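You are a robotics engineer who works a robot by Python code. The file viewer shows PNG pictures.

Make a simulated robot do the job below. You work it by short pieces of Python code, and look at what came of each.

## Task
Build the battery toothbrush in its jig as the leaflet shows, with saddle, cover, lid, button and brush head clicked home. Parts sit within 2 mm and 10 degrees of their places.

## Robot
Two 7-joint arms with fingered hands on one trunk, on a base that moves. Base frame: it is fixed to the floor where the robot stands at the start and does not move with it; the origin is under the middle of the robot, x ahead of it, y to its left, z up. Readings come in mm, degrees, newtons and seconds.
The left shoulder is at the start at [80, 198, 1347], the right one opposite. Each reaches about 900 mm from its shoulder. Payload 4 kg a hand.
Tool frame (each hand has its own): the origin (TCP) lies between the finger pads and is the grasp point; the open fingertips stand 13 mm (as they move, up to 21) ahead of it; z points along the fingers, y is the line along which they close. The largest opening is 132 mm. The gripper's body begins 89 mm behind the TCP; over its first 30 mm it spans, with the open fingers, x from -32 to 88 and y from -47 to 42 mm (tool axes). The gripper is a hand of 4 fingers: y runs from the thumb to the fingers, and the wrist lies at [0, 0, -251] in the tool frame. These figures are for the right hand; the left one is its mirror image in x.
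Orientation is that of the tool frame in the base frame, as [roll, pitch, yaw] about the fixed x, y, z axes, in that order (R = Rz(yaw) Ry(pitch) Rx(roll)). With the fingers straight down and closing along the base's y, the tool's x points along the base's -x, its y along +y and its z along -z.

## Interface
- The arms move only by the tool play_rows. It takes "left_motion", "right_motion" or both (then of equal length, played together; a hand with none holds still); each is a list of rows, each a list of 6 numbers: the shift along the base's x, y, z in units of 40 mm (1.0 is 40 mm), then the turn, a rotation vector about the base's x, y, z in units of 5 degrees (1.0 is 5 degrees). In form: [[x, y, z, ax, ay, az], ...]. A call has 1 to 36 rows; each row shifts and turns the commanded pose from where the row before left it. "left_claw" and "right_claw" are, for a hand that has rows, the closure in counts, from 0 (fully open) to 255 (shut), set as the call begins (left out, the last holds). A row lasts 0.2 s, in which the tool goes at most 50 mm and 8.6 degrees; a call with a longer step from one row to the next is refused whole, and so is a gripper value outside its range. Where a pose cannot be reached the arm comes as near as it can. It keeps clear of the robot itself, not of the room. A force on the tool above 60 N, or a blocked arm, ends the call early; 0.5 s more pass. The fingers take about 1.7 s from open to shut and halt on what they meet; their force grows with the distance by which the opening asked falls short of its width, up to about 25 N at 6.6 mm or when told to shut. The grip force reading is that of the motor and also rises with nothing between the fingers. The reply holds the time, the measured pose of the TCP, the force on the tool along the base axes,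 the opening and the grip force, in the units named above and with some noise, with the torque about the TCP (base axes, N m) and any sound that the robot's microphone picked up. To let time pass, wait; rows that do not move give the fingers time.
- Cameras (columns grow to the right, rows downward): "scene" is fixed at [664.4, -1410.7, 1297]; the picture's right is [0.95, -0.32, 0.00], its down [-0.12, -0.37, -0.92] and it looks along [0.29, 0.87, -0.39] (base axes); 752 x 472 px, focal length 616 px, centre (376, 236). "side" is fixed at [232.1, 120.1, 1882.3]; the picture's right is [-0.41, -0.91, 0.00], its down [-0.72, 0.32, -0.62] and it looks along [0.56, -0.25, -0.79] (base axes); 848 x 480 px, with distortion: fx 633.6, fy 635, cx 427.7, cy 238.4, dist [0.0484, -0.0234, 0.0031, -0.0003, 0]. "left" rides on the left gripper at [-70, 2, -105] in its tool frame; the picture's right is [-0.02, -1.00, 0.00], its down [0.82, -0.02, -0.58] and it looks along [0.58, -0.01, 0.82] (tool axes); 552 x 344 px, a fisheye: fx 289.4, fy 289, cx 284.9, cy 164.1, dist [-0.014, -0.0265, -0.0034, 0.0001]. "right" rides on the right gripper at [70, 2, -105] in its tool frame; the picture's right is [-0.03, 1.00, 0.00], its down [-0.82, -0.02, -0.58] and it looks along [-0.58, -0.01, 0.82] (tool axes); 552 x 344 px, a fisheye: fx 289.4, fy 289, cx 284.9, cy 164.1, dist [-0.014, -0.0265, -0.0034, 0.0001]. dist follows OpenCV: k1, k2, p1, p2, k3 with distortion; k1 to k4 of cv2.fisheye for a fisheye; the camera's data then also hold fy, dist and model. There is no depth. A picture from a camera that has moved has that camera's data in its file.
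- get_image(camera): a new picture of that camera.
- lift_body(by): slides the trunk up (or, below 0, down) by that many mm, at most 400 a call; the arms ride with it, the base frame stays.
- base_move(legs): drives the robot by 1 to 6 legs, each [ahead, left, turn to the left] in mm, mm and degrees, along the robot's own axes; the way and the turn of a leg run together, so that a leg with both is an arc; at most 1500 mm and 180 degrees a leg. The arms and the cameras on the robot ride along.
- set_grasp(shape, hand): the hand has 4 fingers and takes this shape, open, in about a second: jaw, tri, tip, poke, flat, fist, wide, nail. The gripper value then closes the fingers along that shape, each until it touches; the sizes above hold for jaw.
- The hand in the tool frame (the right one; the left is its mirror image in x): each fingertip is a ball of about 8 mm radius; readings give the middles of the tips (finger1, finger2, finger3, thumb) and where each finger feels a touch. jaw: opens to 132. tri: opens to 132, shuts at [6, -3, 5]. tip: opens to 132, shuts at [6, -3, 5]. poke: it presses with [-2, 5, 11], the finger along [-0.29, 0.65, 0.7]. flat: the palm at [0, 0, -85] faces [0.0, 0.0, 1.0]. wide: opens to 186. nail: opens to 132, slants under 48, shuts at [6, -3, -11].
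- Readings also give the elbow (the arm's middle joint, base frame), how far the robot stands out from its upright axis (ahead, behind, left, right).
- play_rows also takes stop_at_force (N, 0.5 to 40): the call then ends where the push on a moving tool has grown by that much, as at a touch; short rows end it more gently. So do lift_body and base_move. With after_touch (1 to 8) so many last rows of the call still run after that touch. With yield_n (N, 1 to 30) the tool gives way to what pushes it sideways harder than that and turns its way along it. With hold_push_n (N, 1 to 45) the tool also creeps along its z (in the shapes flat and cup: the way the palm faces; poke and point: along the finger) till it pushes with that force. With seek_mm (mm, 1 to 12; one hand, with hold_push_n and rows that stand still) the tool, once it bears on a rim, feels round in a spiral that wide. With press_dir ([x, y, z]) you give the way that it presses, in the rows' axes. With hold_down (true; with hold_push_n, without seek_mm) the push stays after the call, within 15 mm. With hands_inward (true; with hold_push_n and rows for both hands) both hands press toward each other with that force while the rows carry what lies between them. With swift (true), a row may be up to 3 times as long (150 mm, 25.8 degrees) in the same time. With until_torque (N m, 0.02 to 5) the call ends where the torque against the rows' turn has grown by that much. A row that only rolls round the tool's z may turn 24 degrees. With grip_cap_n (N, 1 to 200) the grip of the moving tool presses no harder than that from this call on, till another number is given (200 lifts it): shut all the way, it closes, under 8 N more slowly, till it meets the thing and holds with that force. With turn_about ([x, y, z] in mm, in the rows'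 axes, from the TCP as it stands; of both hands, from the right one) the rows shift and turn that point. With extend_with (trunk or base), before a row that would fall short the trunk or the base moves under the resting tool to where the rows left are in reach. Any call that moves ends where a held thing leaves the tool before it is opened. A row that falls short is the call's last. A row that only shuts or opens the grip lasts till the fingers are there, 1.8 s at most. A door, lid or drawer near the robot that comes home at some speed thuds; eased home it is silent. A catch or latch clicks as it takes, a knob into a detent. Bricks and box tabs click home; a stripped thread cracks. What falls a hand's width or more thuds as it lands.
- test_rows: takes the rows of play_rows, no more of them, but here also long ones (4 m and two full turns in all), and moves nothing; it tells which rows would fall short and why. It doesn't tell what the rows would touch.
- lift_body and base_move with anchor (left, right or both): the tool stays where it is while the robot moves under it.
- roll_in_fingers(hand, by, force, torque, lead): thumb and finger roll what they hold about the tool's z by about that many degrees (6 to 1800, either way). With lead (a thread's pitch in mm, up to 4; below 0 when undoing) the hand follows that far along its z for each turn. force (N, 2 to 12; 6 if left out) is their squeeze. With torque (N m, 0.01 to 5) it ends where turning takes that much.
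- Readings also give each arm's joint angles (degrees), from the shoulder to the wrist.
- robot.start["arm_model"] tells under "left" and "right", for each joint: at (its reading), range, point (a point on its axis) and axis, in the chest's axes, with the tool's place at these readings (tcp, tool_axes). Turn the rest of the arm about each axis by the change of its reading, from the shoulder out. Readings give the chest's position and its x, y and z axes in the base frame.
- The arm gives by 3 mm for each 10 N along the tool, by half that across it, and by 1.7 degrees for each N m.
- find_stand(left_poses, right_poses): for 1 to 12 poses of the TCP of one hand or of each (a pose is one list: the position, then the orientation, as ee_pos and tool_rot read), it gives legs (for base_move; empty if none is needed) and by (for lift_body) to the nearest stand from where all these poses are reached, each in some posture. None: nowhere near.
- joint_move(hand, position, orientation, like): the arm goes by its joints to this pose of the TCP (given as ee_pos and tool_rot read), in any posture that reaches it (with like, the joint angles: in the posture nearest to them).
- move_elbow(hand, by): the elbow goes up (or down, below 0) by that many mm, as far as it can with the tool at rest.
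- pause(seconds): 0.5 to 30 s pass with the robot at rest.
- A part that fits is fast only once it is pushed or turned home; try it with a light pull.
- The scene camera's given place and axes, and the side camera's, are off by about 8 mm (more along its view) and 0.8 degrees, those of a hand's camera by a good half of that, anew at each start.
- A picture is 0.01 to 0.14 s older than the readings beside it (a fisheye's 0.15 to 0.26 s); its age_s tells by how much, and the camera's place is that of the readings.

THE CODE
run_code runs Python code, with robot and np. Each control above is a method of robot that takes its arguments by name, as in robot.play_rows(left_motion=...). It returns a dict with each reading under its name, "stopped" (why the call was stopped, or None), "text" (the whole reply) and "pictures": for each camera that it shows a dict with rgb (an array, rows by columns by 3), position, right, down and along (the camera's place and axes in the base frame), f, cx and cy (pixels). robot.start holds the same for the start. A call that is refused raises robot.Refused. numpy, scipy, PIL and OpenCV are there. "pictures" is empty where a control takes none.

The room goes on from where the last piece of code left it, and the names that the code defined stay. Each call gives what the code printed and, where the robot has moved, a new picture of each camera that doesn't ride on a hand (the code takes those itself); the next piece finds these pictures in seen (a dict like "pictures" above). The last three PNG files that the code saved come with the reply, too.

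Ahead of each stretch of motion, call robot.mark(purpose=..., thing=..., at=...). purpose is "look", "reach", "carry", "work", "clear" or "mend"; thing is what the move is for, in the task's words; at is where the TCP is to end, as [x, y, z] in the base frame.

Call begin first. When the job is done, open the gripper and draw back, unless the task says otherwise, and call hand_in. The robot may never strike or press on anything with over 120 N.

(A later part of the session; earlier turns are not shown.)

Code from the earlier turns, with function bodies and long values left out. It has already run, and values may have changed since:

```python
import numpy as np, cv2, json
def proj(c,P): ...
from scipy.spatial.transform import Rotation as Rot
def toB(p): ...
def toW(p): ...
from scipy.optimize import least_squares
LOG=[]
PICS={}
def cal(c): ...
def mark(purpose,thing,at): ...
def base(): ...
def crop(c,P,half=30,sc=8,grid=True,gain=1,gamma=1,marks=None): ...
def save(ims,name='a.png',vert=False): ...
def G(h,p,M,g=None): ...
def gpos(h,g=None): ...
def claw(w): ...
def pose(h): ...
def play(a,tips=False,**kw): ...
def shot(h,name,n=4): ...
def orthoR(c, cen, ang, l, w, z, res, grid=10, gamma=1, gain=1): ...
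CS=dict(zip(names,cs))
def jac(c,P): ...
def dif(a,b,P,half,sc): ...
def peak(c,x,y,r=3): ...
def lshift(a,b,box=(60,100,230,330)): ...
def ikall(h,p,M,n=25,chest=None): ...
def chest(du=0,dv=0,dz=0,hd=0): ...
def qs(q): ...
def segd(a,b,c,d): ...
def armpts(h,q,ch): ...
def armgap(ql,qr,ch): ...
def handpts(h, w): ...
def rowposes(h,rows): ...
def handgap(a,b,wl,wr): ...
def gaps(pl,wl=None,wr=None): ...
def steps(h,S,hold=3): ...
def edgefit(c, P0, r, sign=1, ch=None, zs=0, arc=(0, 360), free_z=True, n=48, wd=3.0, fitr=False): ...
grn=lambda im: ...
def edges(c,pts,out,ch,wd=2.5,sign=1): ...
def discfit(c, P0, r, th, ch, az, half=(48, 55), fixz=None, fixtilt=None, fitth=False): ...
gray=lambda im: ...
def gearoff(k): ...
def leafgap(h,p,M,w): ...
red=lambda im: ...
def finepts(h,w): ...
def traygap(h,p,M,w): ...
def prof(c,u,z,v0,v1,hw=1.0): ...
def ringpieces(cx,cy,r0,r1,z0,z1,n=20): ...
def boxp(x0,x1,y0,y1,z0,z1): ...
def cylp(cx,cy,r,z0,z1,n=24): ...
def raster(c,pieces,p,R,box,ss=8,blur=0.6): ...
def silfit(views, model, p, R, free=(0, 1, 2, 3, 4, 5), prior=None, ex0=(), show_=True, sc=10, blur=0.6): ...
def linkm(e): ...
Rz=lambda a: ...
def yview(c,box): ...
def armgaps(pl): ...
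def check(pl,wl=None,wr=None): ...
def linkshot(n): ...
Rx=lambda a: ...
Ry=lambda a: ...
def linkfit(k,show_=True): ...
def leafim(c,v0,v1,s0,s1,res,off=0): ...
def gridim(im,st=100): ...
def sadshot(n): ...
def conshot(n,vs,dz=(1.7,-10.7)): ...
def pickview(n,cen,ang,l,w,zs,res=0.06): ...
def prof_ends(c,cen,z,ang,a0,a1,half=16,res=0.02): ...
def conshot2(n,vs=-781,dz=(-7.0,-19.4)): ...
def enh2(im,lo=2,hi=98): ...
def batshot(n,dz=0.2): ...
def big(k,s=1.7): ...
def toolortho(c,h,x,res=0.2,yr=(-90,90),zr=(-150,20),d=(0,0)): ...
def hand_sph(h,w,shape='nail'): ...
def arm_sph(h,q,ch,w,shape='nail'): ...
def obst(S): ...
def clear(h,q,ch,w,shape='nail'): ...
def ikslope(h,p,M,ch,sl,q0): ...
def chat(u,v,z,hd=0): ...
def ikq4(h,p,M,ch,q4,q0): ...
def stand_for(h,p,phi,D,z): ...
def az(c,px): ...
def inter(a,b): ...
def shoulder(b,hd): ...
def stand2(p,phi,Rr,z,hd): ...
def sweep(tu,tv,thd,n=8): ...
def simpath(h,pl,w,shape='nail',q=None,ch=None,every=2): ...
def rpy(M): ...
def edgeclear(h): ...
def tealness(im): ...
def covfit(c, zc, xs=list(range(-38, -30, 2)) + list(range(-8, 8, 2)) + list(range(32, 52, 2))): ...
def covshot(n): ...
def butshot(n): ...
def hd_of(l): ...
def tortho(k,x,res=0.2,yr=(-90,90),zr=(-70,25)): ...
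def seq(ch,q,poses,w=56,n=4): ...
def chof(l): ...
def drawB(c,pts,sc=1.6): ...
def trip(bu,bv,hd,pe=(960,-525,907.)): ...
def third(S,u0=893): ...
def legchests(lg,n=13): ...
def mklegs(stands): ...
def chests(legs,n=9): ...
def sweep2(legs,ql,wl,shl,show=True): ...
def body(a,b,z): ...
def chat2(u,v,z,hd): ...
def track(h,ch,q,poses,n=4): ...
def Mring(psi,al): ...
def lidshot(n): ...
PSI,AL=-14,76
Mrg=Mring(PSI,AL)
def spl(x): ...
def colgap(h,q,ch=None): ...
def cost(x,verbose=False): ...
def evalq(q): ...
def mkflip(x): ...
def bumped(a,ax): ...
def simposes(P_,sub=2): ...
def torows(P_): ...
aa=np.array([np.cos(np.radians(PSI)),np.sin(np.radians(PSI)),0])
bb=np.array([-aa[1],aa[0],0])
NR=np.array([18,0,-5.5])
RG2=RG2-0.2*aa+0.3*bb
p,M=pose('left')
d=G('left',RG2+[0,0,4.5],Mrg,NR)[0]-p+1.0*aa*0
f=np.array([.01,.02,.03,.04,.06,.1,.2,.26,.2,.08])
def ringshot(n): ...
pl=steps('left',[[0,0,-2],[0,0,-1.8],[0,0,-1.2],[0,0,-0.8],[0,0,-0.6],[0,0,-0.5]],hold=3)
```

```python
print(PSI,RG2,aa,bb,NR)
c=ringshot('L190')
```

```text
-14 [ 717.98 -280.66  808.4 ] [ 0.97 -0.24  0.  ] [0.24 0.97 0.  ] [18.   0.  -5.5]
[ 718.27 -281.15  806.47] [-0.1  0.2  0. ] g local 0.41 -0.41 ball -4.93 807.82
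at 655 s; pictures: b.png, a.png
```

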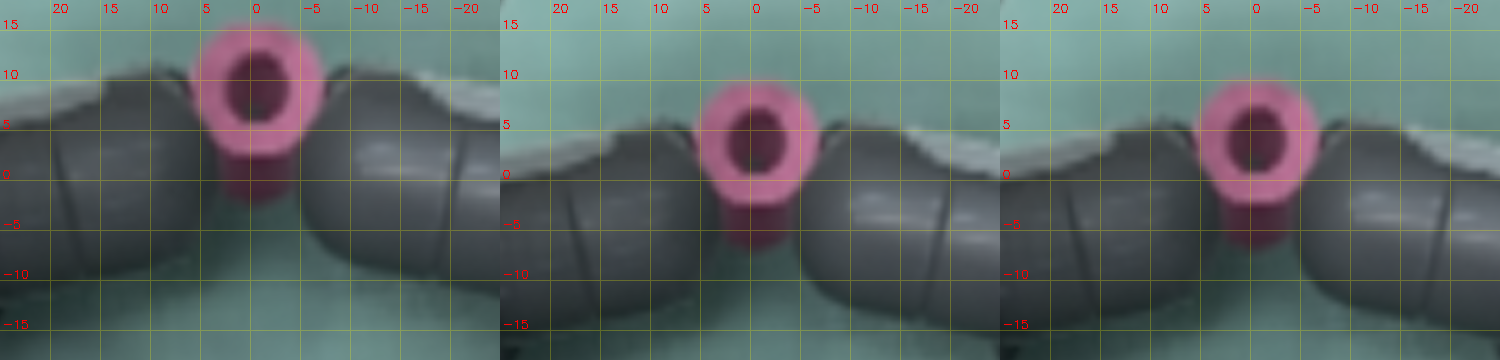

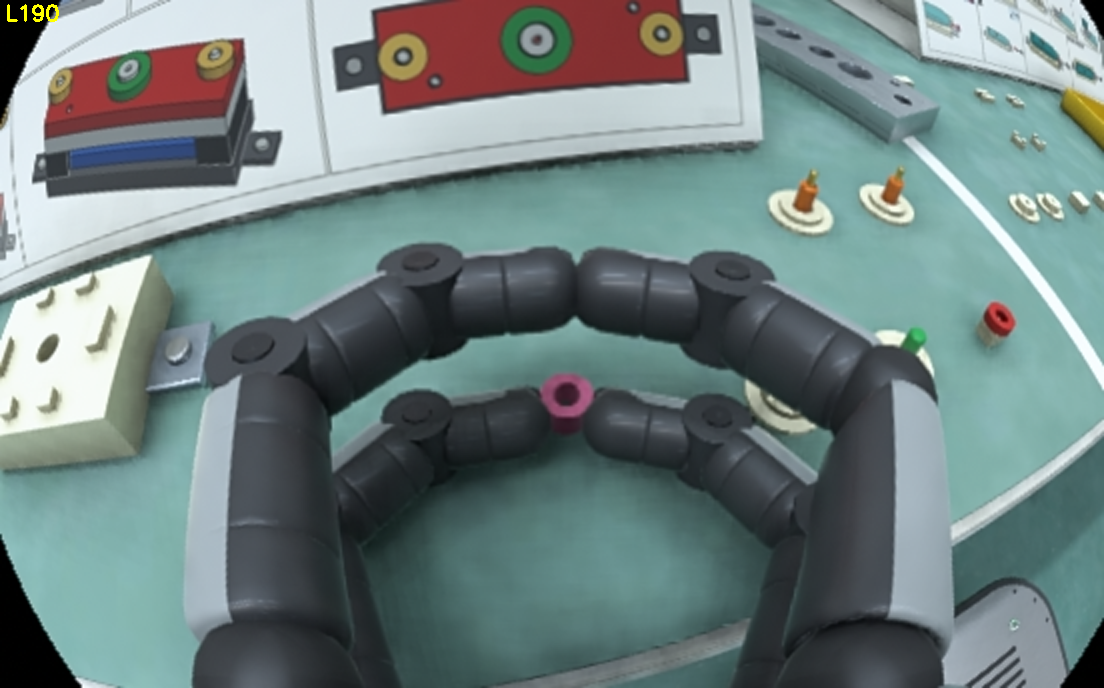

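```python
mark('carry','pink ring',gpos('left')+[0,0,5])
r=play(steps('left',[[0,0,1.5],[0,0,2],[0,0,1.5]],hold=3),tips=True)
c=ringshot('L191')
```

```text
t 656.4 stopped None ['stops so far: 1']
  left G [ 718.27 -281.    811.61] ypr [166.6  70.2 -13.6] inn [-0.0, 0.9, 0.8] F [-0.   0.2  0. ] T [-0.02 -0.02 -0.01] w 1.6 g 5.4 q [  83   22    1   22  107 -103  -13] touch [None, [16.4, 6.0, -3.2], [17.1, -5.7, -2.7], None]
   tips [[-17.3, 4.7, -11.9], [18.4, 11.3, -9.8], [17.5, -10.5, -9.5], [-18.1, -7.1, -11.6]]
[ 718.27 -281.    811.61] [-0.1  0.2  0. ] g local 0.37 -0.26 ball -4.97 812.96
at 656 s; pictures: scene, side, b.png, a.png
```

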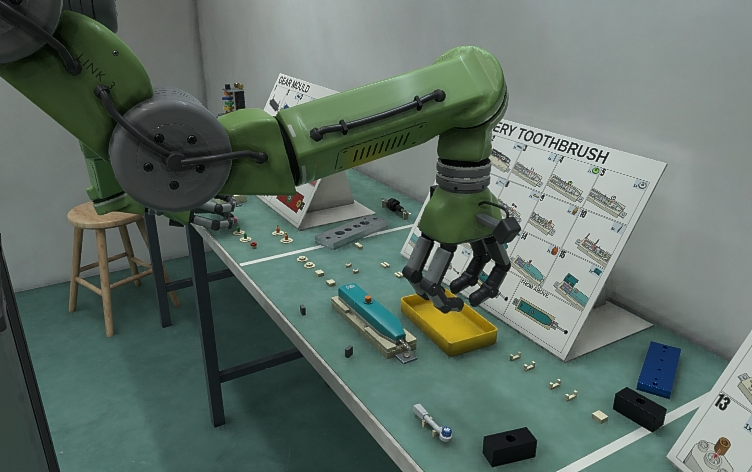

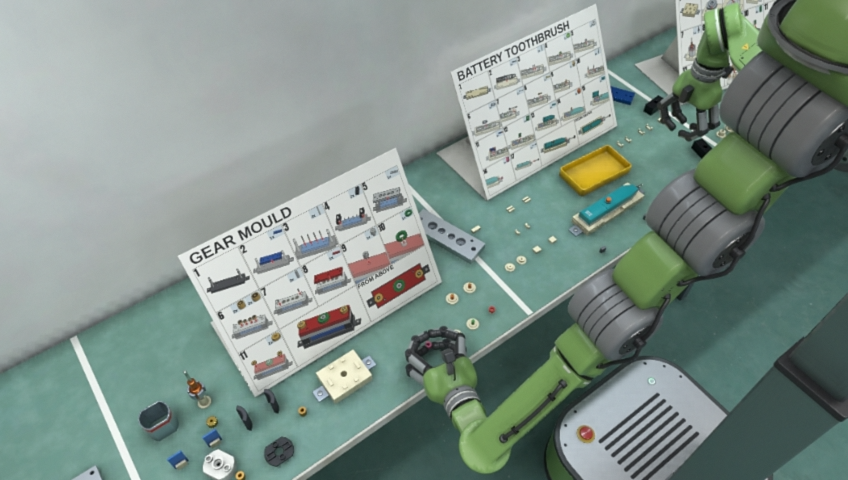

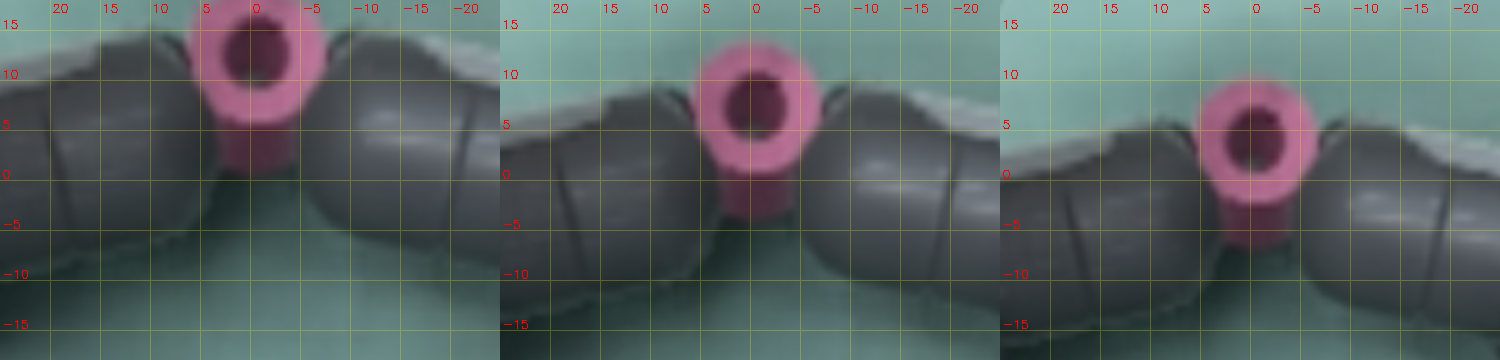

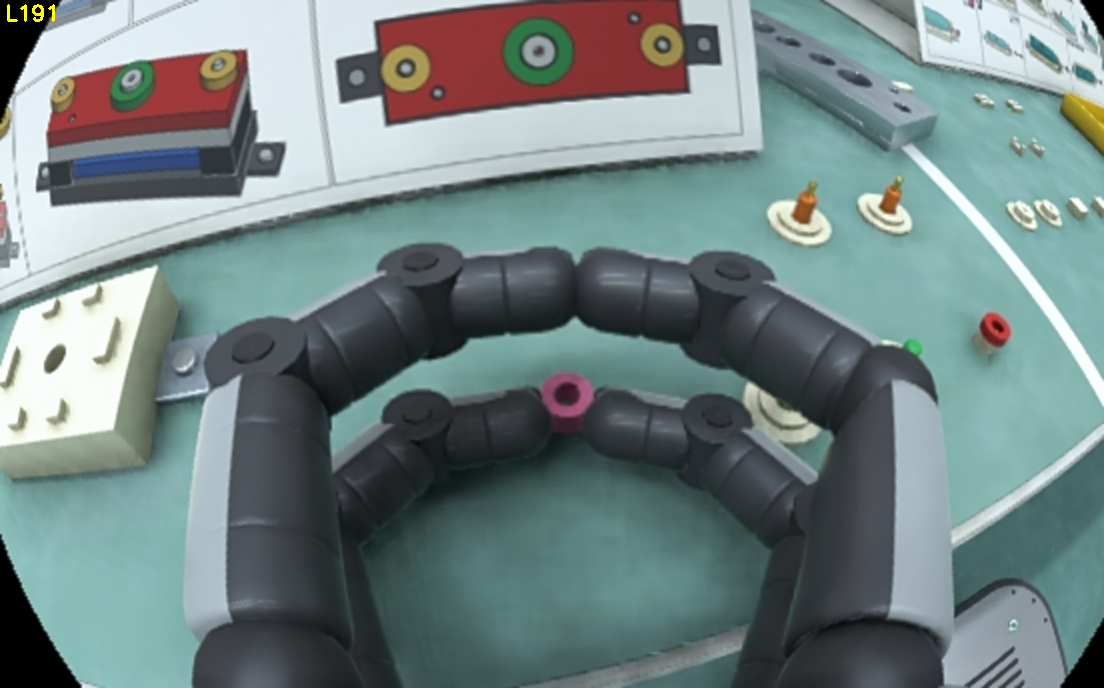

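```python
print([k for k in PICS][-60:])
c=shot('left','L192',16)
save([crop(c,(284,201),(24,24),16,gamma=0.8)],'a.png')
```

```text
(c, v0, v1, s0, s1, res, off=0)
['L139', 'L140', 'L141', 'L142', 'L143', 'S_now', 'SC_now', 'L144', 'L145', 'L146', 'L147', 'L148', 'L149', 'R123', 'L150', 'L151', 'L152', 'L153', 'L154', 'L155', 'L156', 'L157', 'S2', 'L158', 'L159', 'L160', 'L161', 'L162', 'L163', 'L164', 'L165', 'L166', 'L167', 'L168', 'L169', 'L170', 'S3', 'SC3', 'L171', 'L172', 'L173', 'L174', 'L175', 'L176', 'L177', 'R124', 'L178', 'L179', 'L180', 'L181', 'L182', 'L183', 'L184', 'L185', 'L186', 'L187', 'L188', 'L189', 'L190', 'L191']
crop origin 260 177 scale 16
at 656 s; pictures: a.png
```

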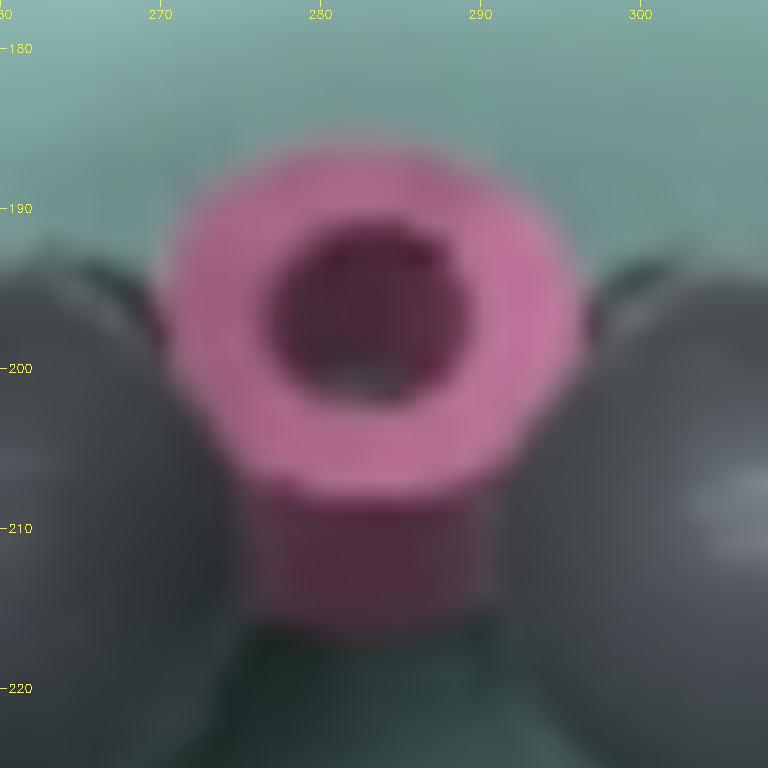

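```python
def leafscore(k):
    c=PICS[k]
    try:
        c=cal(c) if c.get('cam') in('left','right') else c
        d=np.array([150,0,261.]);d/=np.linalg.norm(d)
        P=np.array([946,0,800.])+40*d;P[1]=-660
        Pw=toW(P);q=proj(c,Pw)[0];h,w=c['rgb'].shape[:2]
        if not(20<q[0]<w-20 and 20<q[1]<h-20) or (Pw-c['position'])@c['along']<0: return None
        return np.linalg.norm(Pw-c['position'])/c['f']
    except Exception as e: return None
sc=sorted([(leafscore(k),k) for k in PICS if leafscore(k)])
print(sc[:20])
save([leafim(cal(PICS[k]) if PICS[k].get('cam') in('left','right') else PICS[k],-606,-1029,0,80,0.3) for s,k in sc[:4]],'a.png',vert=True)
```

```text
[(np.float64(0.4210080838576348), 'L99'), (np.float64(0.4817000677634452), 'L98'), (np.float64(0.5295636381908563), 'L101'), (np.float64(0.5447265127647218), 'L102'), (np.float64(0.554864402087095), 'L100'), (np.float64(0.5634050647655491), 'L119'), (np.float64(0.5774951797908707), 'L120'), (np.float64(0.5831445099853271), 'L118'), (np.float64(0.6109978714240196), 'LF1'), (np.float64(0.6396584917179527), 'L90'), (np.float64(0.6404018041688573), 'L89'), (np.float64(0.6536363706360132), 'L91'), (np.float64(0.663748364685965), 'L87'), (np.float64(0.663748364685965), 'L88'), (np.float64(0.6670653223922047), 'L69'), (np.float64(0.6670969510707203), 'L67'), (np.float64(0.6676279151397538), 'L68'), (np.float64(0.6986709051669386), 'L70'), (np.float64(0.6986709051669386), 'L71'), (np.float64(0.7885218494399474), 'L66')]
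at 656 s; pictures: a.png
```

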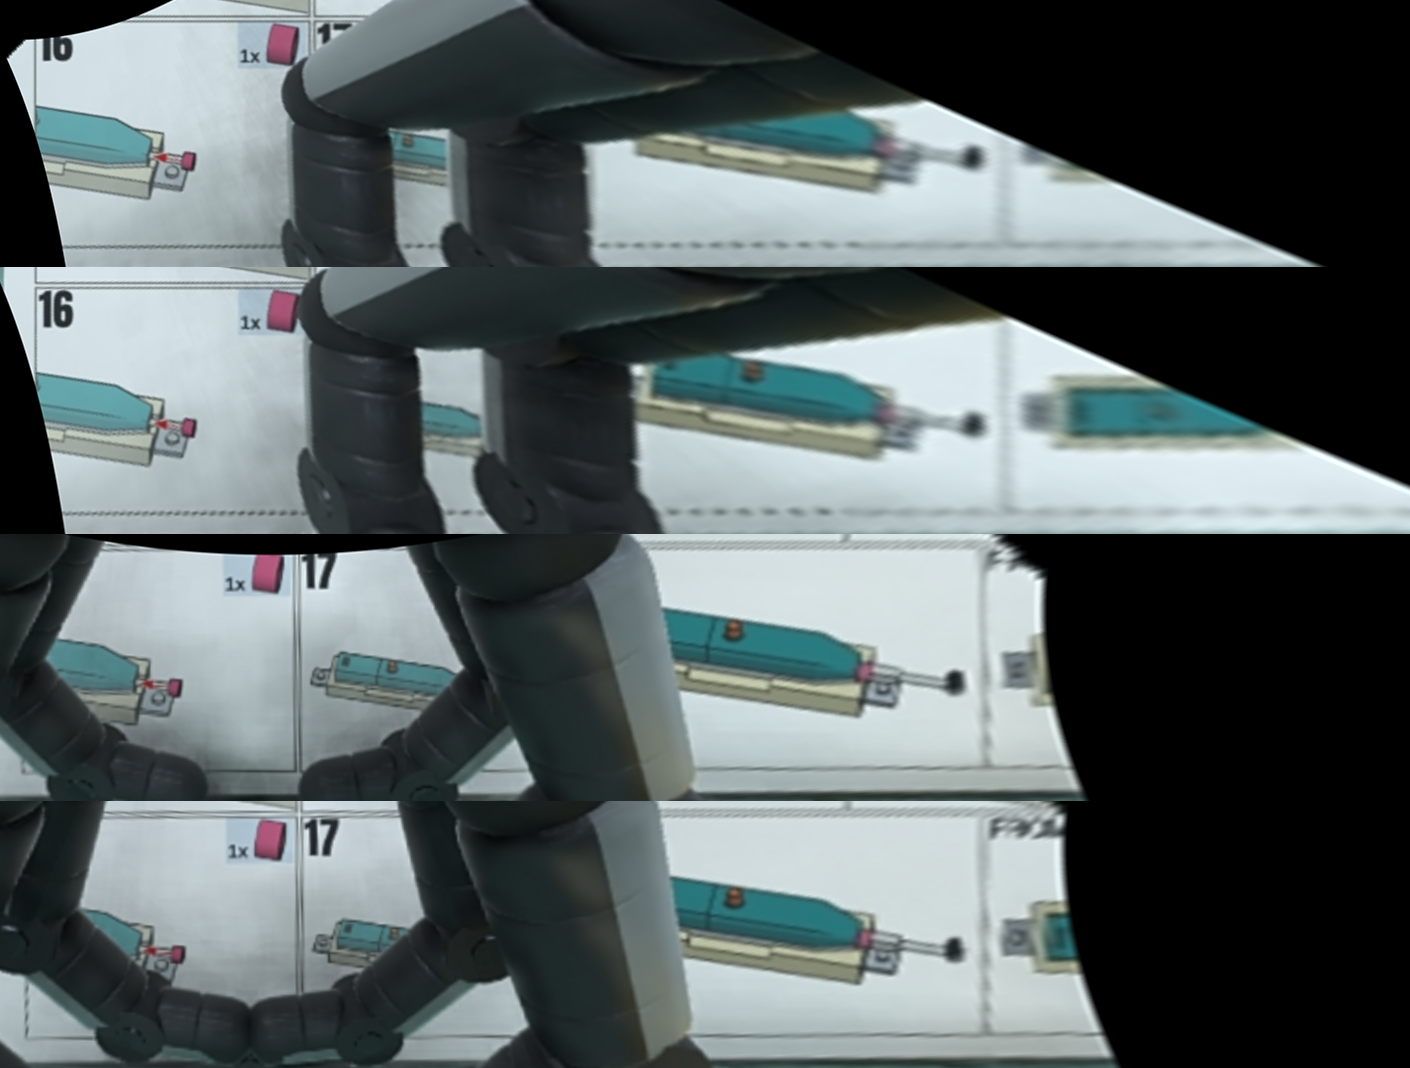

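```python
TIP=np.array([764.6,-905,820.5])
L=[]
for k in PICS:
    c=PICS[k]
    if c.get('cam') not in('left','right'): continue
    c=CS.get(k) or cal(c)
    Pw=toW(TIP);q=proj(c,Pw)[0];h,w=c['rgb'].shape[:2]
    d=toB(c['position'])-TIP
    if 15<q[0]<w-15 and 15<q[1]<h-15 and (Pw-c['position'])@c['along']>0 and np.linalg.norm(d)<330:
        L.append((k,round(np.linalg.norm(d)),round(np.degrees(np.arctan2(d[1],d[0]))),round(np.degrees(np.arcsin(d[2]/np.linalg.norm(d)))),k in CS))
print(L)
```

```text
[('R12', 243, -111, 68, False), ('R13', 165, -91, 25, True), ('R14', 190, -91, 50, True), ('L10', 210, 90, 30, True), ('R15', 190, -91, 50, True), ('L11', 202, 91, 27, True), ('R16', 190, -91, 50, True), ('L12', 226, 91, 37, True), ('R17', 191, -91, 50, True), ('R18', 155, 128, 52, True), ('L23', 167, 53, 18, True), ('R19', 165, -178, 49, True), ('L24', 165, 54, 16, True), ('R20', 165, -178, 49, True), ('L25', 164, 54, 16, True), ('R21', 165, -178, 49, True), ('L26', 164, 54, 16, True), ('R22', 165, -178, 49, True), ('L27', 164, 54, 15, True), ('R23', 165, -178, 49, True), ('L28', 163, 54, 14, True), ('R24', 165, -178, 49, True), ('L29', 163, 54, 13, True), ('R25', 165, -179, 49, True), ('L33', 174, 56, 15, True), ('R26', 165, -178, 49, True), ('L34', 174, 56, 14, True), ('R27', 165, -178, 49, True), ('L35', 166, 51, 17, True), ('R28', 165, -178, 49, True), ('L36', 166, 51, 14, True), ('R29', 165, -178, 49, True), ('L37', 166, 51, 14, True), ('R30', 165, -178, 49, True), ('L38', 165, 51, 14, True), ('R31', 165, -178, 49, True), ('L39', 165, 51, 14, True), ('R32', 165, -178, 49, True), ('L40', 167, 51, 17, True), ('R33', 165, -178, 49, True), ('L41', 167, 51, 17, True), ('R34', 165, -178, 49, True), ('L42', 162, 51, 15, True), ('R35', 165, -178, 49, True), ('L50', 194, 86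, 28, True), ('R41', 158, -166, 37, True), ('L51', 192, 86, 26, True), ('R42', 158, -166, 37, True), ('L52', 190, 86, 26, True), ('R43', 158, -166, 37, True), ('L53', 190, 86, 26, True), ('R44', 158, -166, 37, True), ('L54', 189, 87, 25, True), ('R45', 158, -166, 37, True), ('L55', 188, 86, 24, True), ('R46', 158, -166, 37, True), ('R47', 158, -166, 37, True), ('L60', 187, 90, 33, True), ('R48', 158, -166, 37, True), ('L61', 182, 90, 35, True), ('R49', 158, -166, 37, True), ('L62', 183, 90, 35, True), ('R50', 158, -166, 37, True), ('L63', 184, 90, 35, True), ('R51', 158, -166, 37, True), ('L64', 183, 90, 35, True), ('R52', 158, -166, 37, True), ('L65', 182, 90, 32, True), ('R53', 158, -166, 37, True), ('R54', 158, -166, 37, True), ('L72', 177, 89, 38, True), ('R55', 177, -92, 29, False), ('L73', 174, 89, 36, True), ('L74', 166, 88, 34, True), ('R56', 177, -92, 29, False), ('L75', 171, 88, 43, True), ('R57', 176, -92, 29, True), ('R58', 115, 10, 60, True), ('R59', 105, 11, 58, True), ('R60', 102, 8, 56, True), ('R61', 103, 15, 53, True), ('R62', 104, 15, 52, True), ('R63', 113, 16, 58, True), ('R66', 197, -90, 56, True), ('L83', 173, 90, 41, True), ('R67', 197, -90, 56, True), ('L84', 170, 90, 40, True), ('R68', 197, -90, 56, True), ('L85', 168, 90, 40, True), ('R69', 197, -90, 56, True), ('L86', 164, 91, 37, True), ('R70', 197, -90, 56, True), ('R71', 166, -93, 22, False), ('R72', 166, -93, 22, False), ('R73', 163, -93, 22, False), ('R80', 166, -85, 30, False), ('R81', 161, -86, 27, False), ('R82', 160, -86, 26, False), ('R83', 164, -86, 29, False), ('L92', 144, 92, 53, True), ('R84', 234, -88, 34, False), ('L93', 137, 91, 51, True), ('L94', 134, 91, 49, True), ('L95', 134, 92, 49, True), ('L96', 134, 92, 49, True), ('L97', 171, 91, 51, True), ('R85', 234, -88, 34, False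), ('R86', 166, 97, 44, True), ('R87', 158, 97, 41, True), ('R88', 156, 97, 40, True), ('R89', 155, 98, 40, True), ('R90', 154, 97, 39, True), ('R91', 154, 97, 40, True), ('R92', 156, 90, 40, True), ('R93', 153, 98, 43, True), ('R94', 152, 98, 42, True), ('R95', 151, 99, 44, True), ('R96', 151, 98, 44, True), ('R97', 151, 98, 44, True), ('R98', 150, 98, 43, True), ('R99', 164, 100, 49, True), ('L99', 325, 65, 19, False), ('R103', 137, 87, 49, True), ('R104', 129, 87, 46, True), ('L103', 260, 91, 27, True), ('L104', 261, 90, 25, True), ('L105', 260, 90, 24, True), ('L106', 260, 90, 24, True), ('L107', 261, 89, 24, True), ('L108', 261, 89, 24, True), ('L109', 262, 88, 24, True), ('L110', 262, 89, 24, True), ('L111', 261, 89, 24, True), ('L112', 261, 89, 24, True), ('L113', 261, 89, 24, True), ('L114', 261, 89, 24, True), ('L115', 260, 89, 23, True), ('L116', 259, 89, 22, True), ('L117', 266, 89, 26, True), ('L121', 227, 91, 26, True), ('L122', 226, 91, 25, True), ('L123', 224, 90, 25, True), ('L124', 223, 90, 25, True), ('L125', 222, 90, 23, True), ('L126', 245, 90, 28, True), ('R115', 267, -61, 19, False), ('R116', 268, -60, 17, False), ('R117', 267, -61, 17, False), ('R118', 270, -60, 19, False), ('L137', 232, 123, 43, True), ('L138', 190, 131, 41, True), ('L139', 186, 131, 39, True), ('L140', 183, 131, 39, True), ('L141', 181, 131, 38, True), ('L142', 181, 131, 38, True), ('L143', 189, 131, 42, True), ('L149', 209, 90, 42, True), ('R123', 266, -71, 51, False), ('L150', 206, 89, 40, True), ('L151', 201, 89, 39, True), ('L152', 200, 89, 38, True), ('L153', 199, 90, 38, True), ('L154', 198, 89, 38, True), ('L155', 197, 90, 38, True), ('L156', 196, 90, 37, True), ('L157', 195, 89, 37, True), ('L158', 216, 89, 44, True), ('L164', 207, 90, 38, True), ('L165', 204, 90, 37, True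), ('L166', 204, 90, 37, True), ('L167', 204, 90, 36, True), ('L168', 203, 90, 36, True), ('L169', 211, 90, 39, True), ('L170', 207, 90, 38, True), ('L171', 206, 90, 38, False), ('L177', 266, 90, 32, True), ('R124', 263, -89, 52, False), ('L178', 259, 90, 29, True), ('L179', 256, 90, 28, True), ('L180', 252, 90, 28, True), ('L181', 272, 90, 34, True)]
at 656 s; pictures: none, as the robot has not moved
```

```python
def shaftcrop(k,half=(30,22),sc=8):
    c=CS.get(k) or cal(PICS[k])
    ax=np.array([[764.6,v,820.5] for v in (-886.5,-896,-905,-913.5)])
    im=crop(c,np.array([764.6,-900,820.5]),half,sc,gamma=0.8,marks=[(ax,(255,0,0))]);cv2.putText(im,k,(5,im.shape[0]-8),0,0.7,(255,255,0),2);return im
ks=['R66','R70','R83','R85','R115','R118','R123','R124','L137']
ims=[shaftcrop(k) for k in ks]
save([np.hstack(ims[i:i+3]) for i in (0,3,6)],'a.png',vert=True)
ks=['R58','R59','R60','R61','R62','R63','R71','R80','L92']
ims=[shaftcrop(k,(48,35),5) for k in ks]
save([np.hstack(ims[i:i+3]) for i in (0,3,6)],'b.png',vert=True)
```

```text
crop origin 257 67 scale 8
crop origin 257 67 scale 8
crop origin 458 202 scale 8
crop origin 435 183 scale 8
crop origin 403 278 scale 8
crop origin 404 280 scale 8
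crop origin 317 155 scale 8
crop origin 262 160 scale 8
crop origin 62 116 scale 8
crop origin 335 10 scale 5
crop origin 344 23 scale 5
crop origin 343 33 scale 5
crop origin 348 48 scale 5
crop origin 351 47 scale 5
crop origin 338 22 scale 5
crop origin 243 235 scale 5
crop origin 438 180 scale 5
crop origin 239 128 scale 5
at 656 s; pictures: a.png, b.png
```

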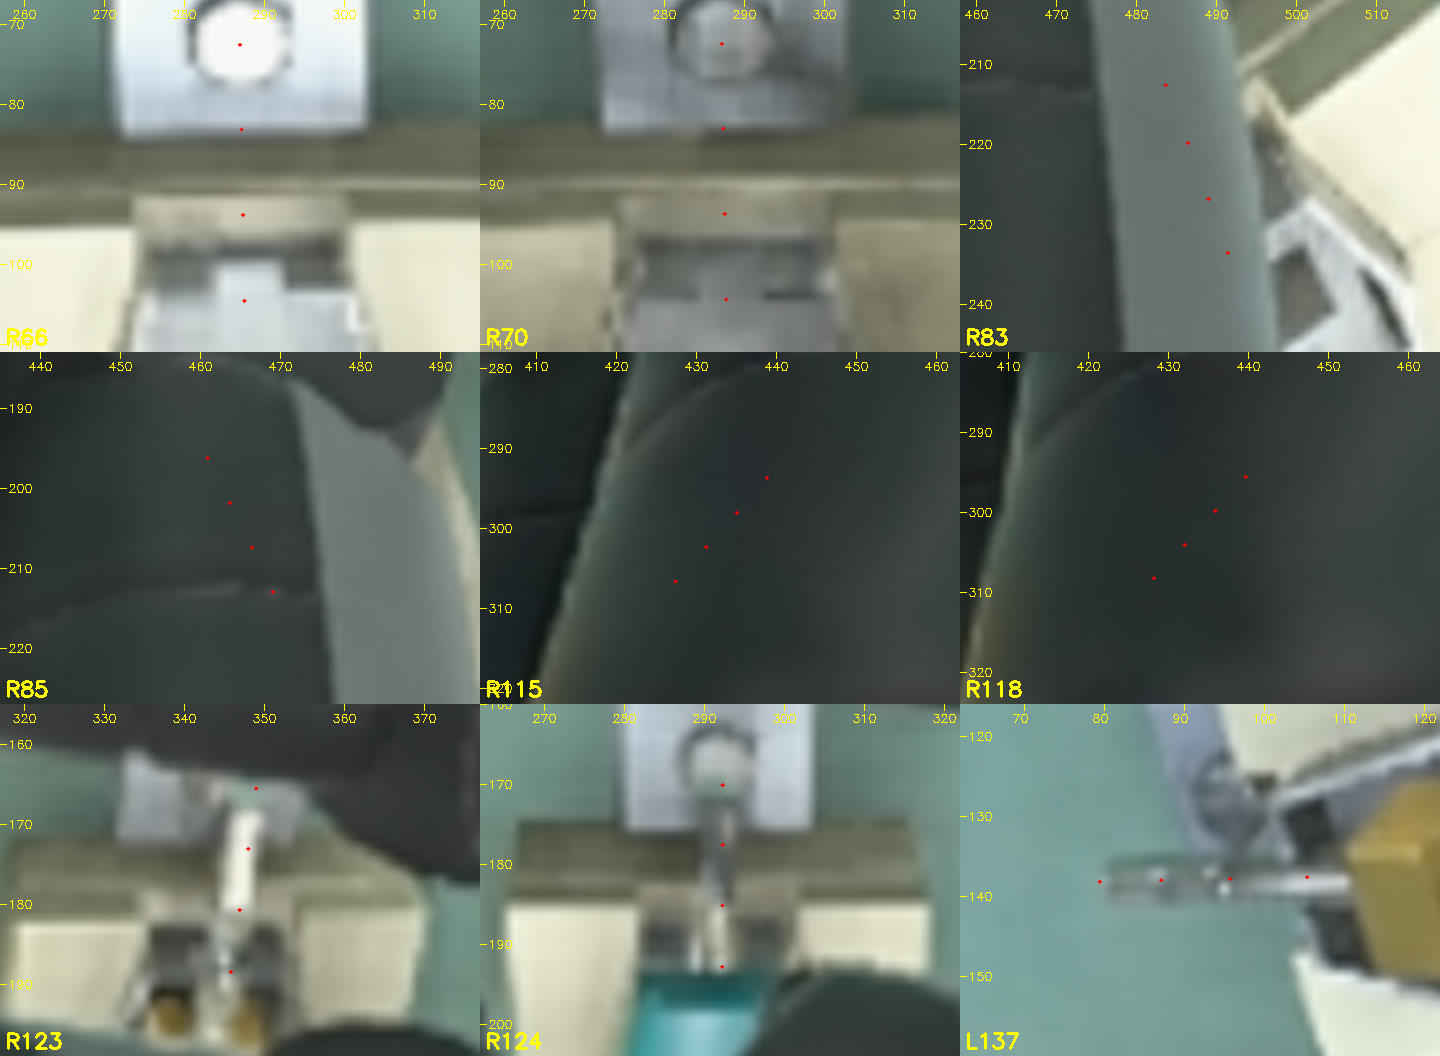

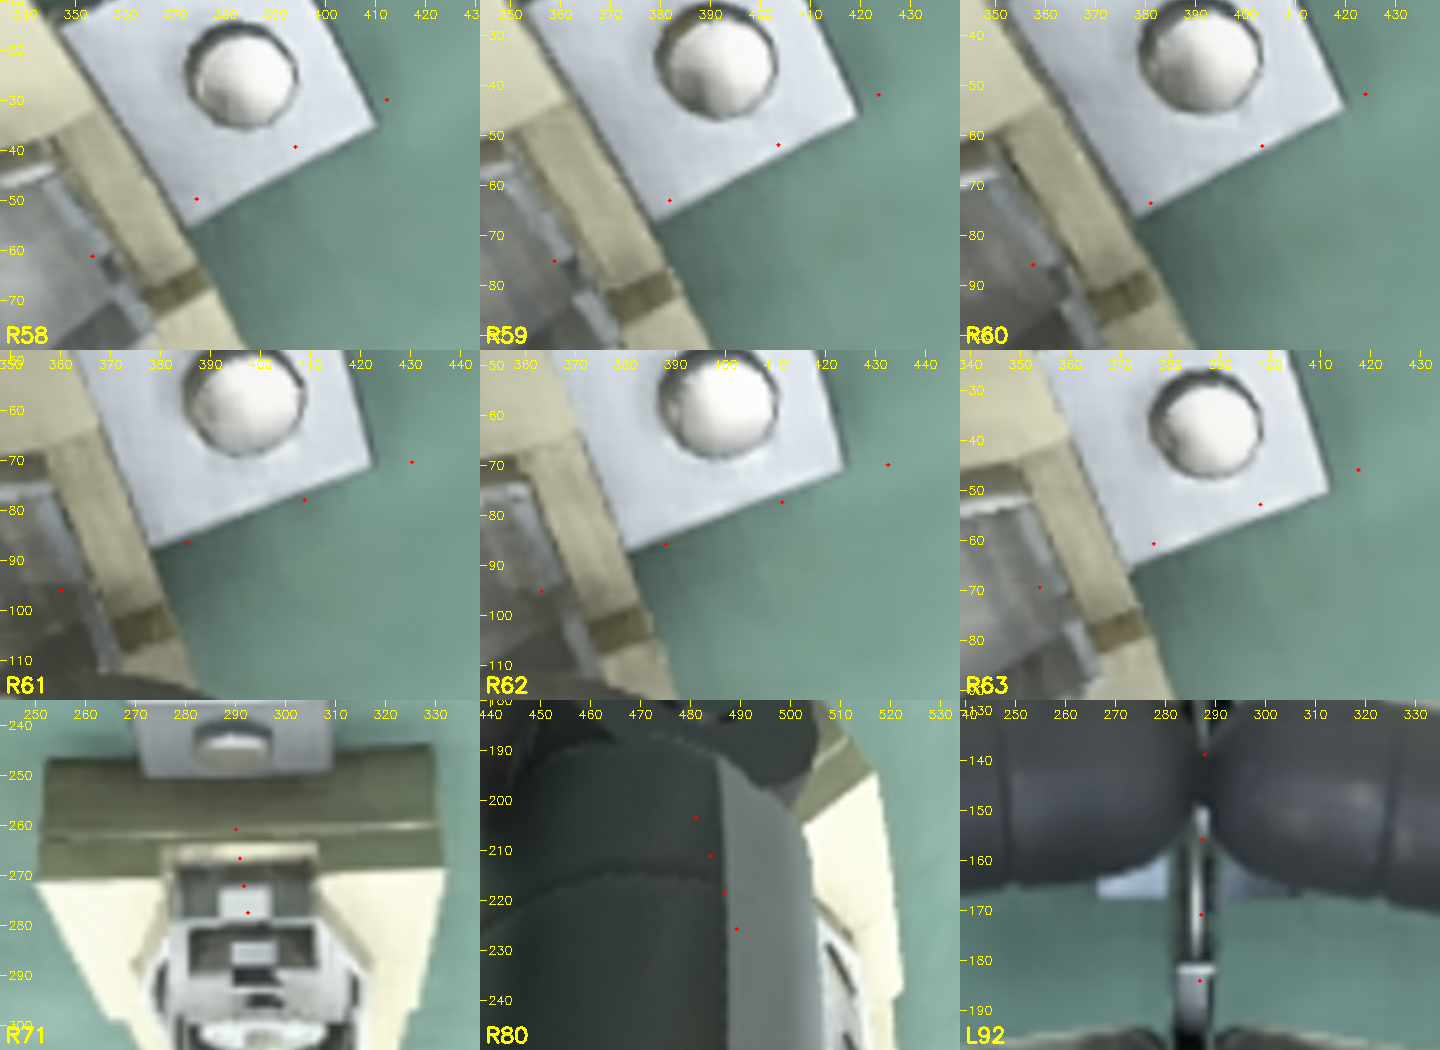

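```python
ks=['L95','L97','R86','R90','R99','R103','R104','L138','L140','L142','L143','L150']
ims=[shaftcrop(k,(30,22),8) for k in ks]
save([np.hstack(ims[i:i+3]) for i in (0,3,6,9)],'a.png',vert=True)
```

```text
crop origin 257 160 scale 8
crop origin 255 154 scale 8
crop origin 207 176 scale 8
crop origin 202 201 scale 8
crop origin 202 159 scale 8
crop origin 251 137 scale 8
crop origin 248 152 scale 8
crop origin 85 145 scale 8
crop origin 78 159 scale 8
crop origin 76 161 scale 8
crop origin 85 143 scale 8
crop origin 252 210 scale 8
at 656 s; pictures: a.png
```

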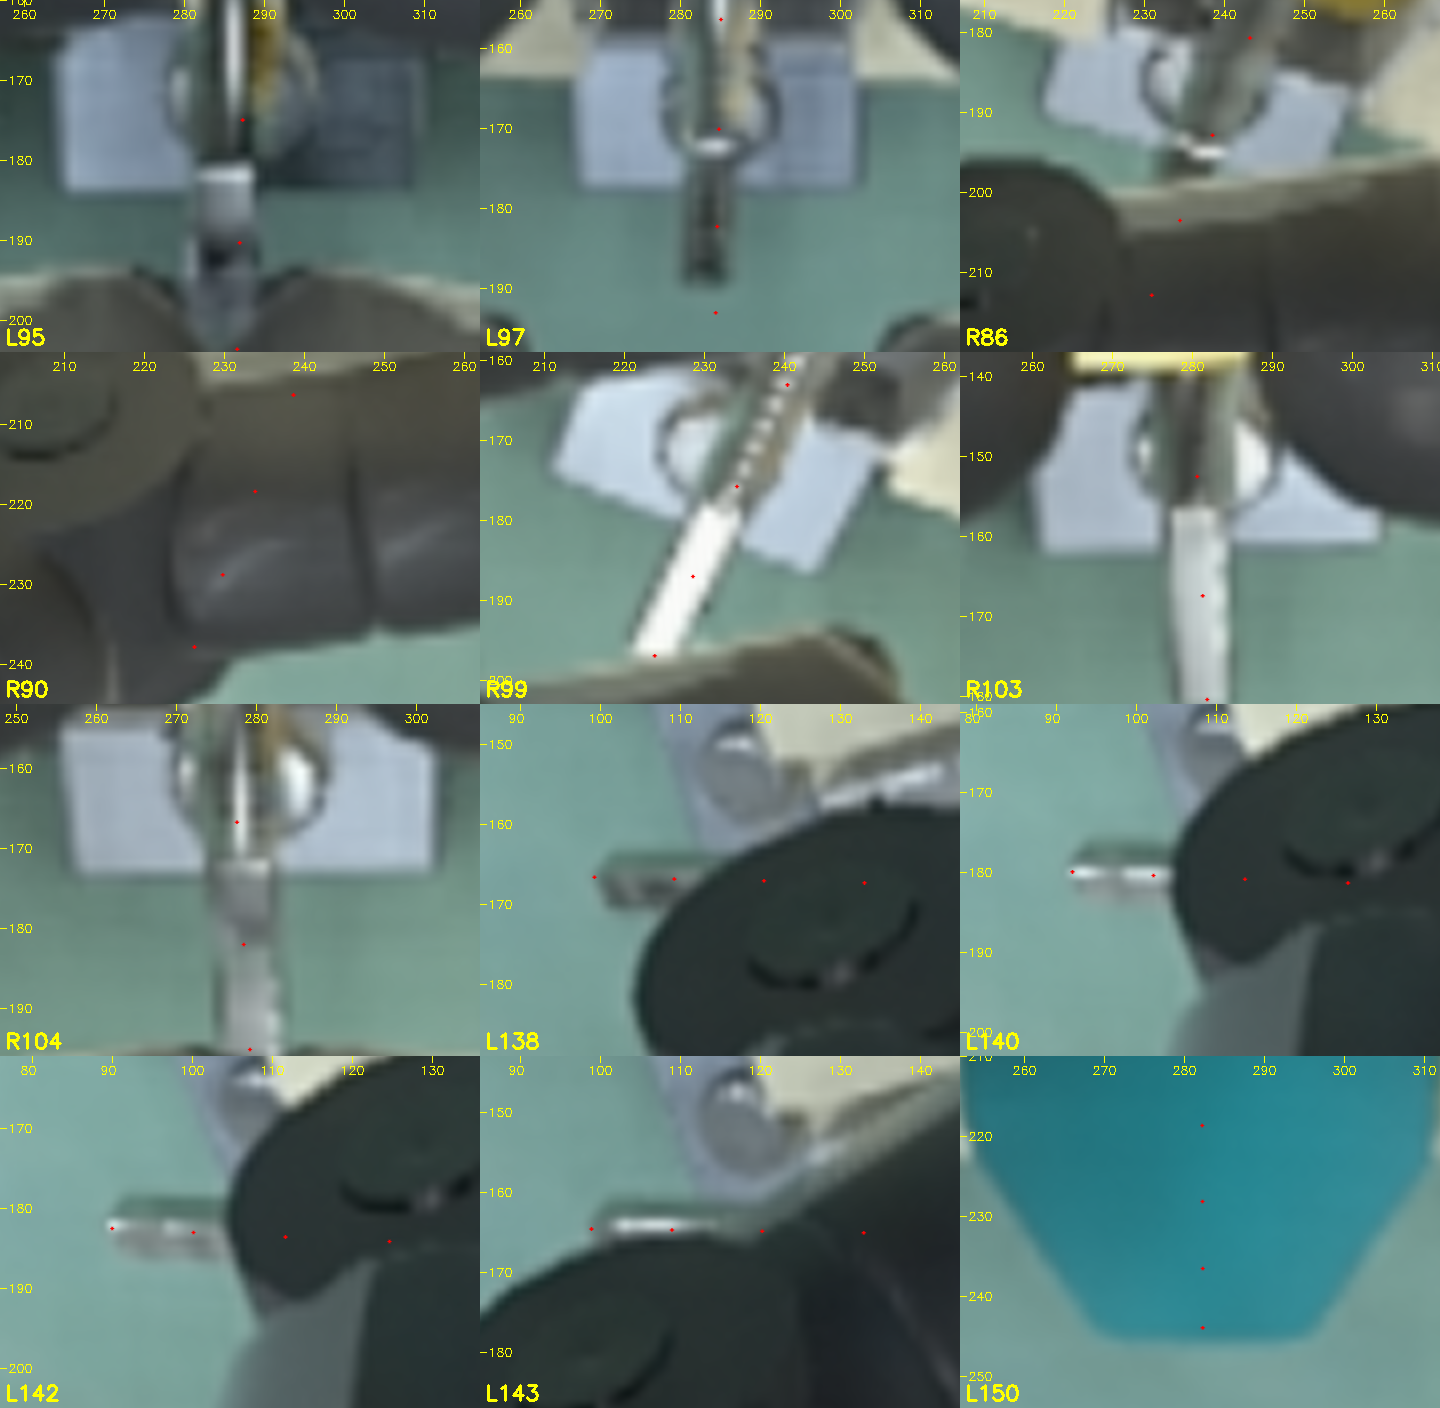

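```python
from scipy.ndimage import map_coordinates,gaussian_filter1d
def lum(c): return c['rgbf']@np.array([.299,.587,.114])
def pinkness(c): return c['rgbf'][...,0]-c['rgbf'][...,1]
def edgeat(img,p,n,sign,r=2.5):
    t=np.arange(-r,r+.01,.1);P=p+t[:,None]*n
    s=map_coordinates(img,[P[:,1],P[:,0]],order=3,mode='nearest');g=np.gradient(gaussian_filter1d(s,3))*sign
    i=np.argmax(g[3:-3])+3;w=np.clip(g-0.5*g[i],0,None)
    lo=i
    while lo>0 and w[lo-1]>0: lo-=1
    hi=i
    while hi<len(t)-1 and w[hi+1]>0: hi+=1
    return p+n*(t[lo:hi+1]@w[lo:hi+1]/w[lo:hi+1].sum()),g[i]*10
def tproj(c,P):
    p,M=c['tool'];return proj(c,toW(p+np.atleast_2d(P)@M.T))
def ringaxes(al,be=0):
    a=np.array([np.sin(np.radians(al))*np.cos(np.radians(be)),np.sin(np.radians(be)),np.cos(np.radians(al))*np.cos(np.radians(be))])
    e2=np.array([0,1.,0]);e2=e2-a*(a@e2);e2/=np.linalg.norm(e2);e1=np.cross(a,e2)   # e1 ~ +tool z
    return a,e1,e2
def circ(x,R,s,th):
    a,e1,e2=ringaxes(x[3],x[4]);th=np.radians(np.array(th,float))
    return x[:3]+a*s+R*(np.cos(th)[:,None]*e1+np.sin(th)[:,None]*e2)
def ringedges(c,x,Ro=6.4,Ri=3.05,Ln=8):
    Y=lum(c);K=pinkness(c);E=[]
    for nm,R,s,ths,img,sg in (('ot',Ro,0,range(-70,71,10),K,-1),('it',Ri,0,range(0,360,15),Y,1),('ol',Ro,0,range(160,201,8),Y,-1),('ob',Ro,Ln,range(160,201,8),K,-1)):
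        for th in ths:
            q=tproj(c,circ(x,R,s,[th]))[0];q2=tproj(c,circ(x,R,s,[th+1]))[0];q3=tproj(c,circ(x,R+.1,s,[th]))[0]
            n=np.array([q2[1]-q[1],q[0]-q2[0]]);n/=np.linalg.norm(n);n*=np.sign(n@(q3-q))
            e,g=edgeat(img,q,n,sg);E.append((nm,th,e,n,g))
    return E
def ringres(c,E,x,Ro,Ri,Ln):
    D={'ot':(Ro,0),'it':(Ri,0),'ol':(Ro,0),'ob':(Ro,Ln)}
    return np.array([(tproj(c,circ(x,*D[nm],[th]))[0]-e)@n for nm,th,e,n,g in E])
for k in ('L189','L190','L191','L192'):
    c=cal(PICS[k]);x=np.array([15.7,0,-2.5,76,0])
    for it in range(3):
        E=ringedges(c,x)
        def f(y): return ringres(c,E,np.array([15.7,y[0],y[1],y[2],0]),y[3],y[4],y[5])
        o=least_squares(f,[0,-2.5,76,6.4,3.05,8],loss='soft_l1',f_scale=0.3);y=o.x;x=np.array([15.7,y[0],y[1],76,0])
    p,M=c['tool']
    print(k,y.round(2),'rms',np.sqrt(np.mean(o.fun**2)).round(2),'top B',(p+M@x[:3]).round(2),'bot',(p+M@(x[:3]+ringaxes(y[2])[0]*y[5])).round(2))
im=crop(c,(284,201),(24,24),16,gamma=0.8)
for nm,th,e,n,g in E: cv2.circle(im,(int((e[0]-260)*16),int((e[1]-177)*16)),3,(0,255,0),-1)
xx=np.array([15.7,y[0],y[1],y[2],0])
for R,s in ((y[3],0),(y[4],0),(y[3],y[5]),(y[4],y[5])):
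    for q in tproj(c,circ(xx,R,s,range(0,360,5))): cv2.circle(im,(int((q[0]-260)*16),int((q[1]-177)*16)),1,(255,255,0),-1)
save([im],'a.png')
for r in LOG[-12:]: print(r['time'],r['left_shape'],r['left_width'],r.get('left_mean force'),r.get('left_touch'),r['left_ee_pos'])
```

```text
L189 [-0.21 -2.56 73.61  6.1   3.11  8.34] rms 0.22 top B [ 721.54 -282.18  807.98] bot [ 721.84 -282.28  799.65]
L190 [-0.21 -2.56 73.8   6.11  3.11  8.32] rms 0.22 top B [ 721.54 -282.18  807.98] bot [ 721.82 -282.28  799.66]
L191 [-0.24 -2.46 73.25  6.1   3.1   8.58] rms 0.2 top B [ 721.62 -282.07  813.1 ] bot [ 721.99 -282.19  804.52]
L192 [-0.23 -2.46 73.36  6.1   3.1   8.58] rms 0.19 top B [ 721.62 -282.07  813.1 ] bot [ 721.97 -282.18  804.52]
crop origin 260 177 scale 16
625.1 jaw 28.8 None [[-18.1, 17.1, 5.1], [17.4, 16.6, 4.9], [17.3, -16.3, 3.9], [-18.4, -15.9, 4.7]] [904.9, -580.3, 835.8]
629.3 jaw 44.5 [-0.13, -0.1, 0.2] None [905.4, -579.0, 868.5]
636.4 jaw 23.6 [-0.12, -0.28, -0.31] None [765.8, -124.0, 874.5]
639.2 jaw 23.6 [0.13, -0.21, 0.33] None [770.7, -123.9, 831.9]
641.2 jaw 22.8 [-0.27, -1.13, 5.67] [None, [25.3, 19.0, 6.8], [24.3, -19.6, 7.3], None] [774.4, -124.8, 826.2]
643.6 jaw 0.2 [-0.12, -0.2, 1.38] None [774.7, -124.8, 826.5]
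644.8 jaw 0.2 None None [769.0, -126.0, 862.8]
645.7 nail 120.6 None None [769.0, -126.0, 862.8]
650.6 nail 21.4 [-0.15, 0.04, -0.27] None [769.4, -125.7, 829.9]
652.8 nail 21.4 [0.09, -0.03, 0.25] None [770.3, -125.9, 823.8]
655.1 nail 1.6 [-0.33, -0.22, 0.44] [None, [16.6, 6.7, -2.7], [17.2, -6.7, -1.3], None] [770.2, -125.8, 823.8]
656.4 nail 1.6 [-0.06, 0.21, 0.05] [None, [16.4, 6.0, -3.2], [17.1, -5.7, -2.7], None] [770.6, -124.5, 828.6]
at 656 s; pictures: a.png
```

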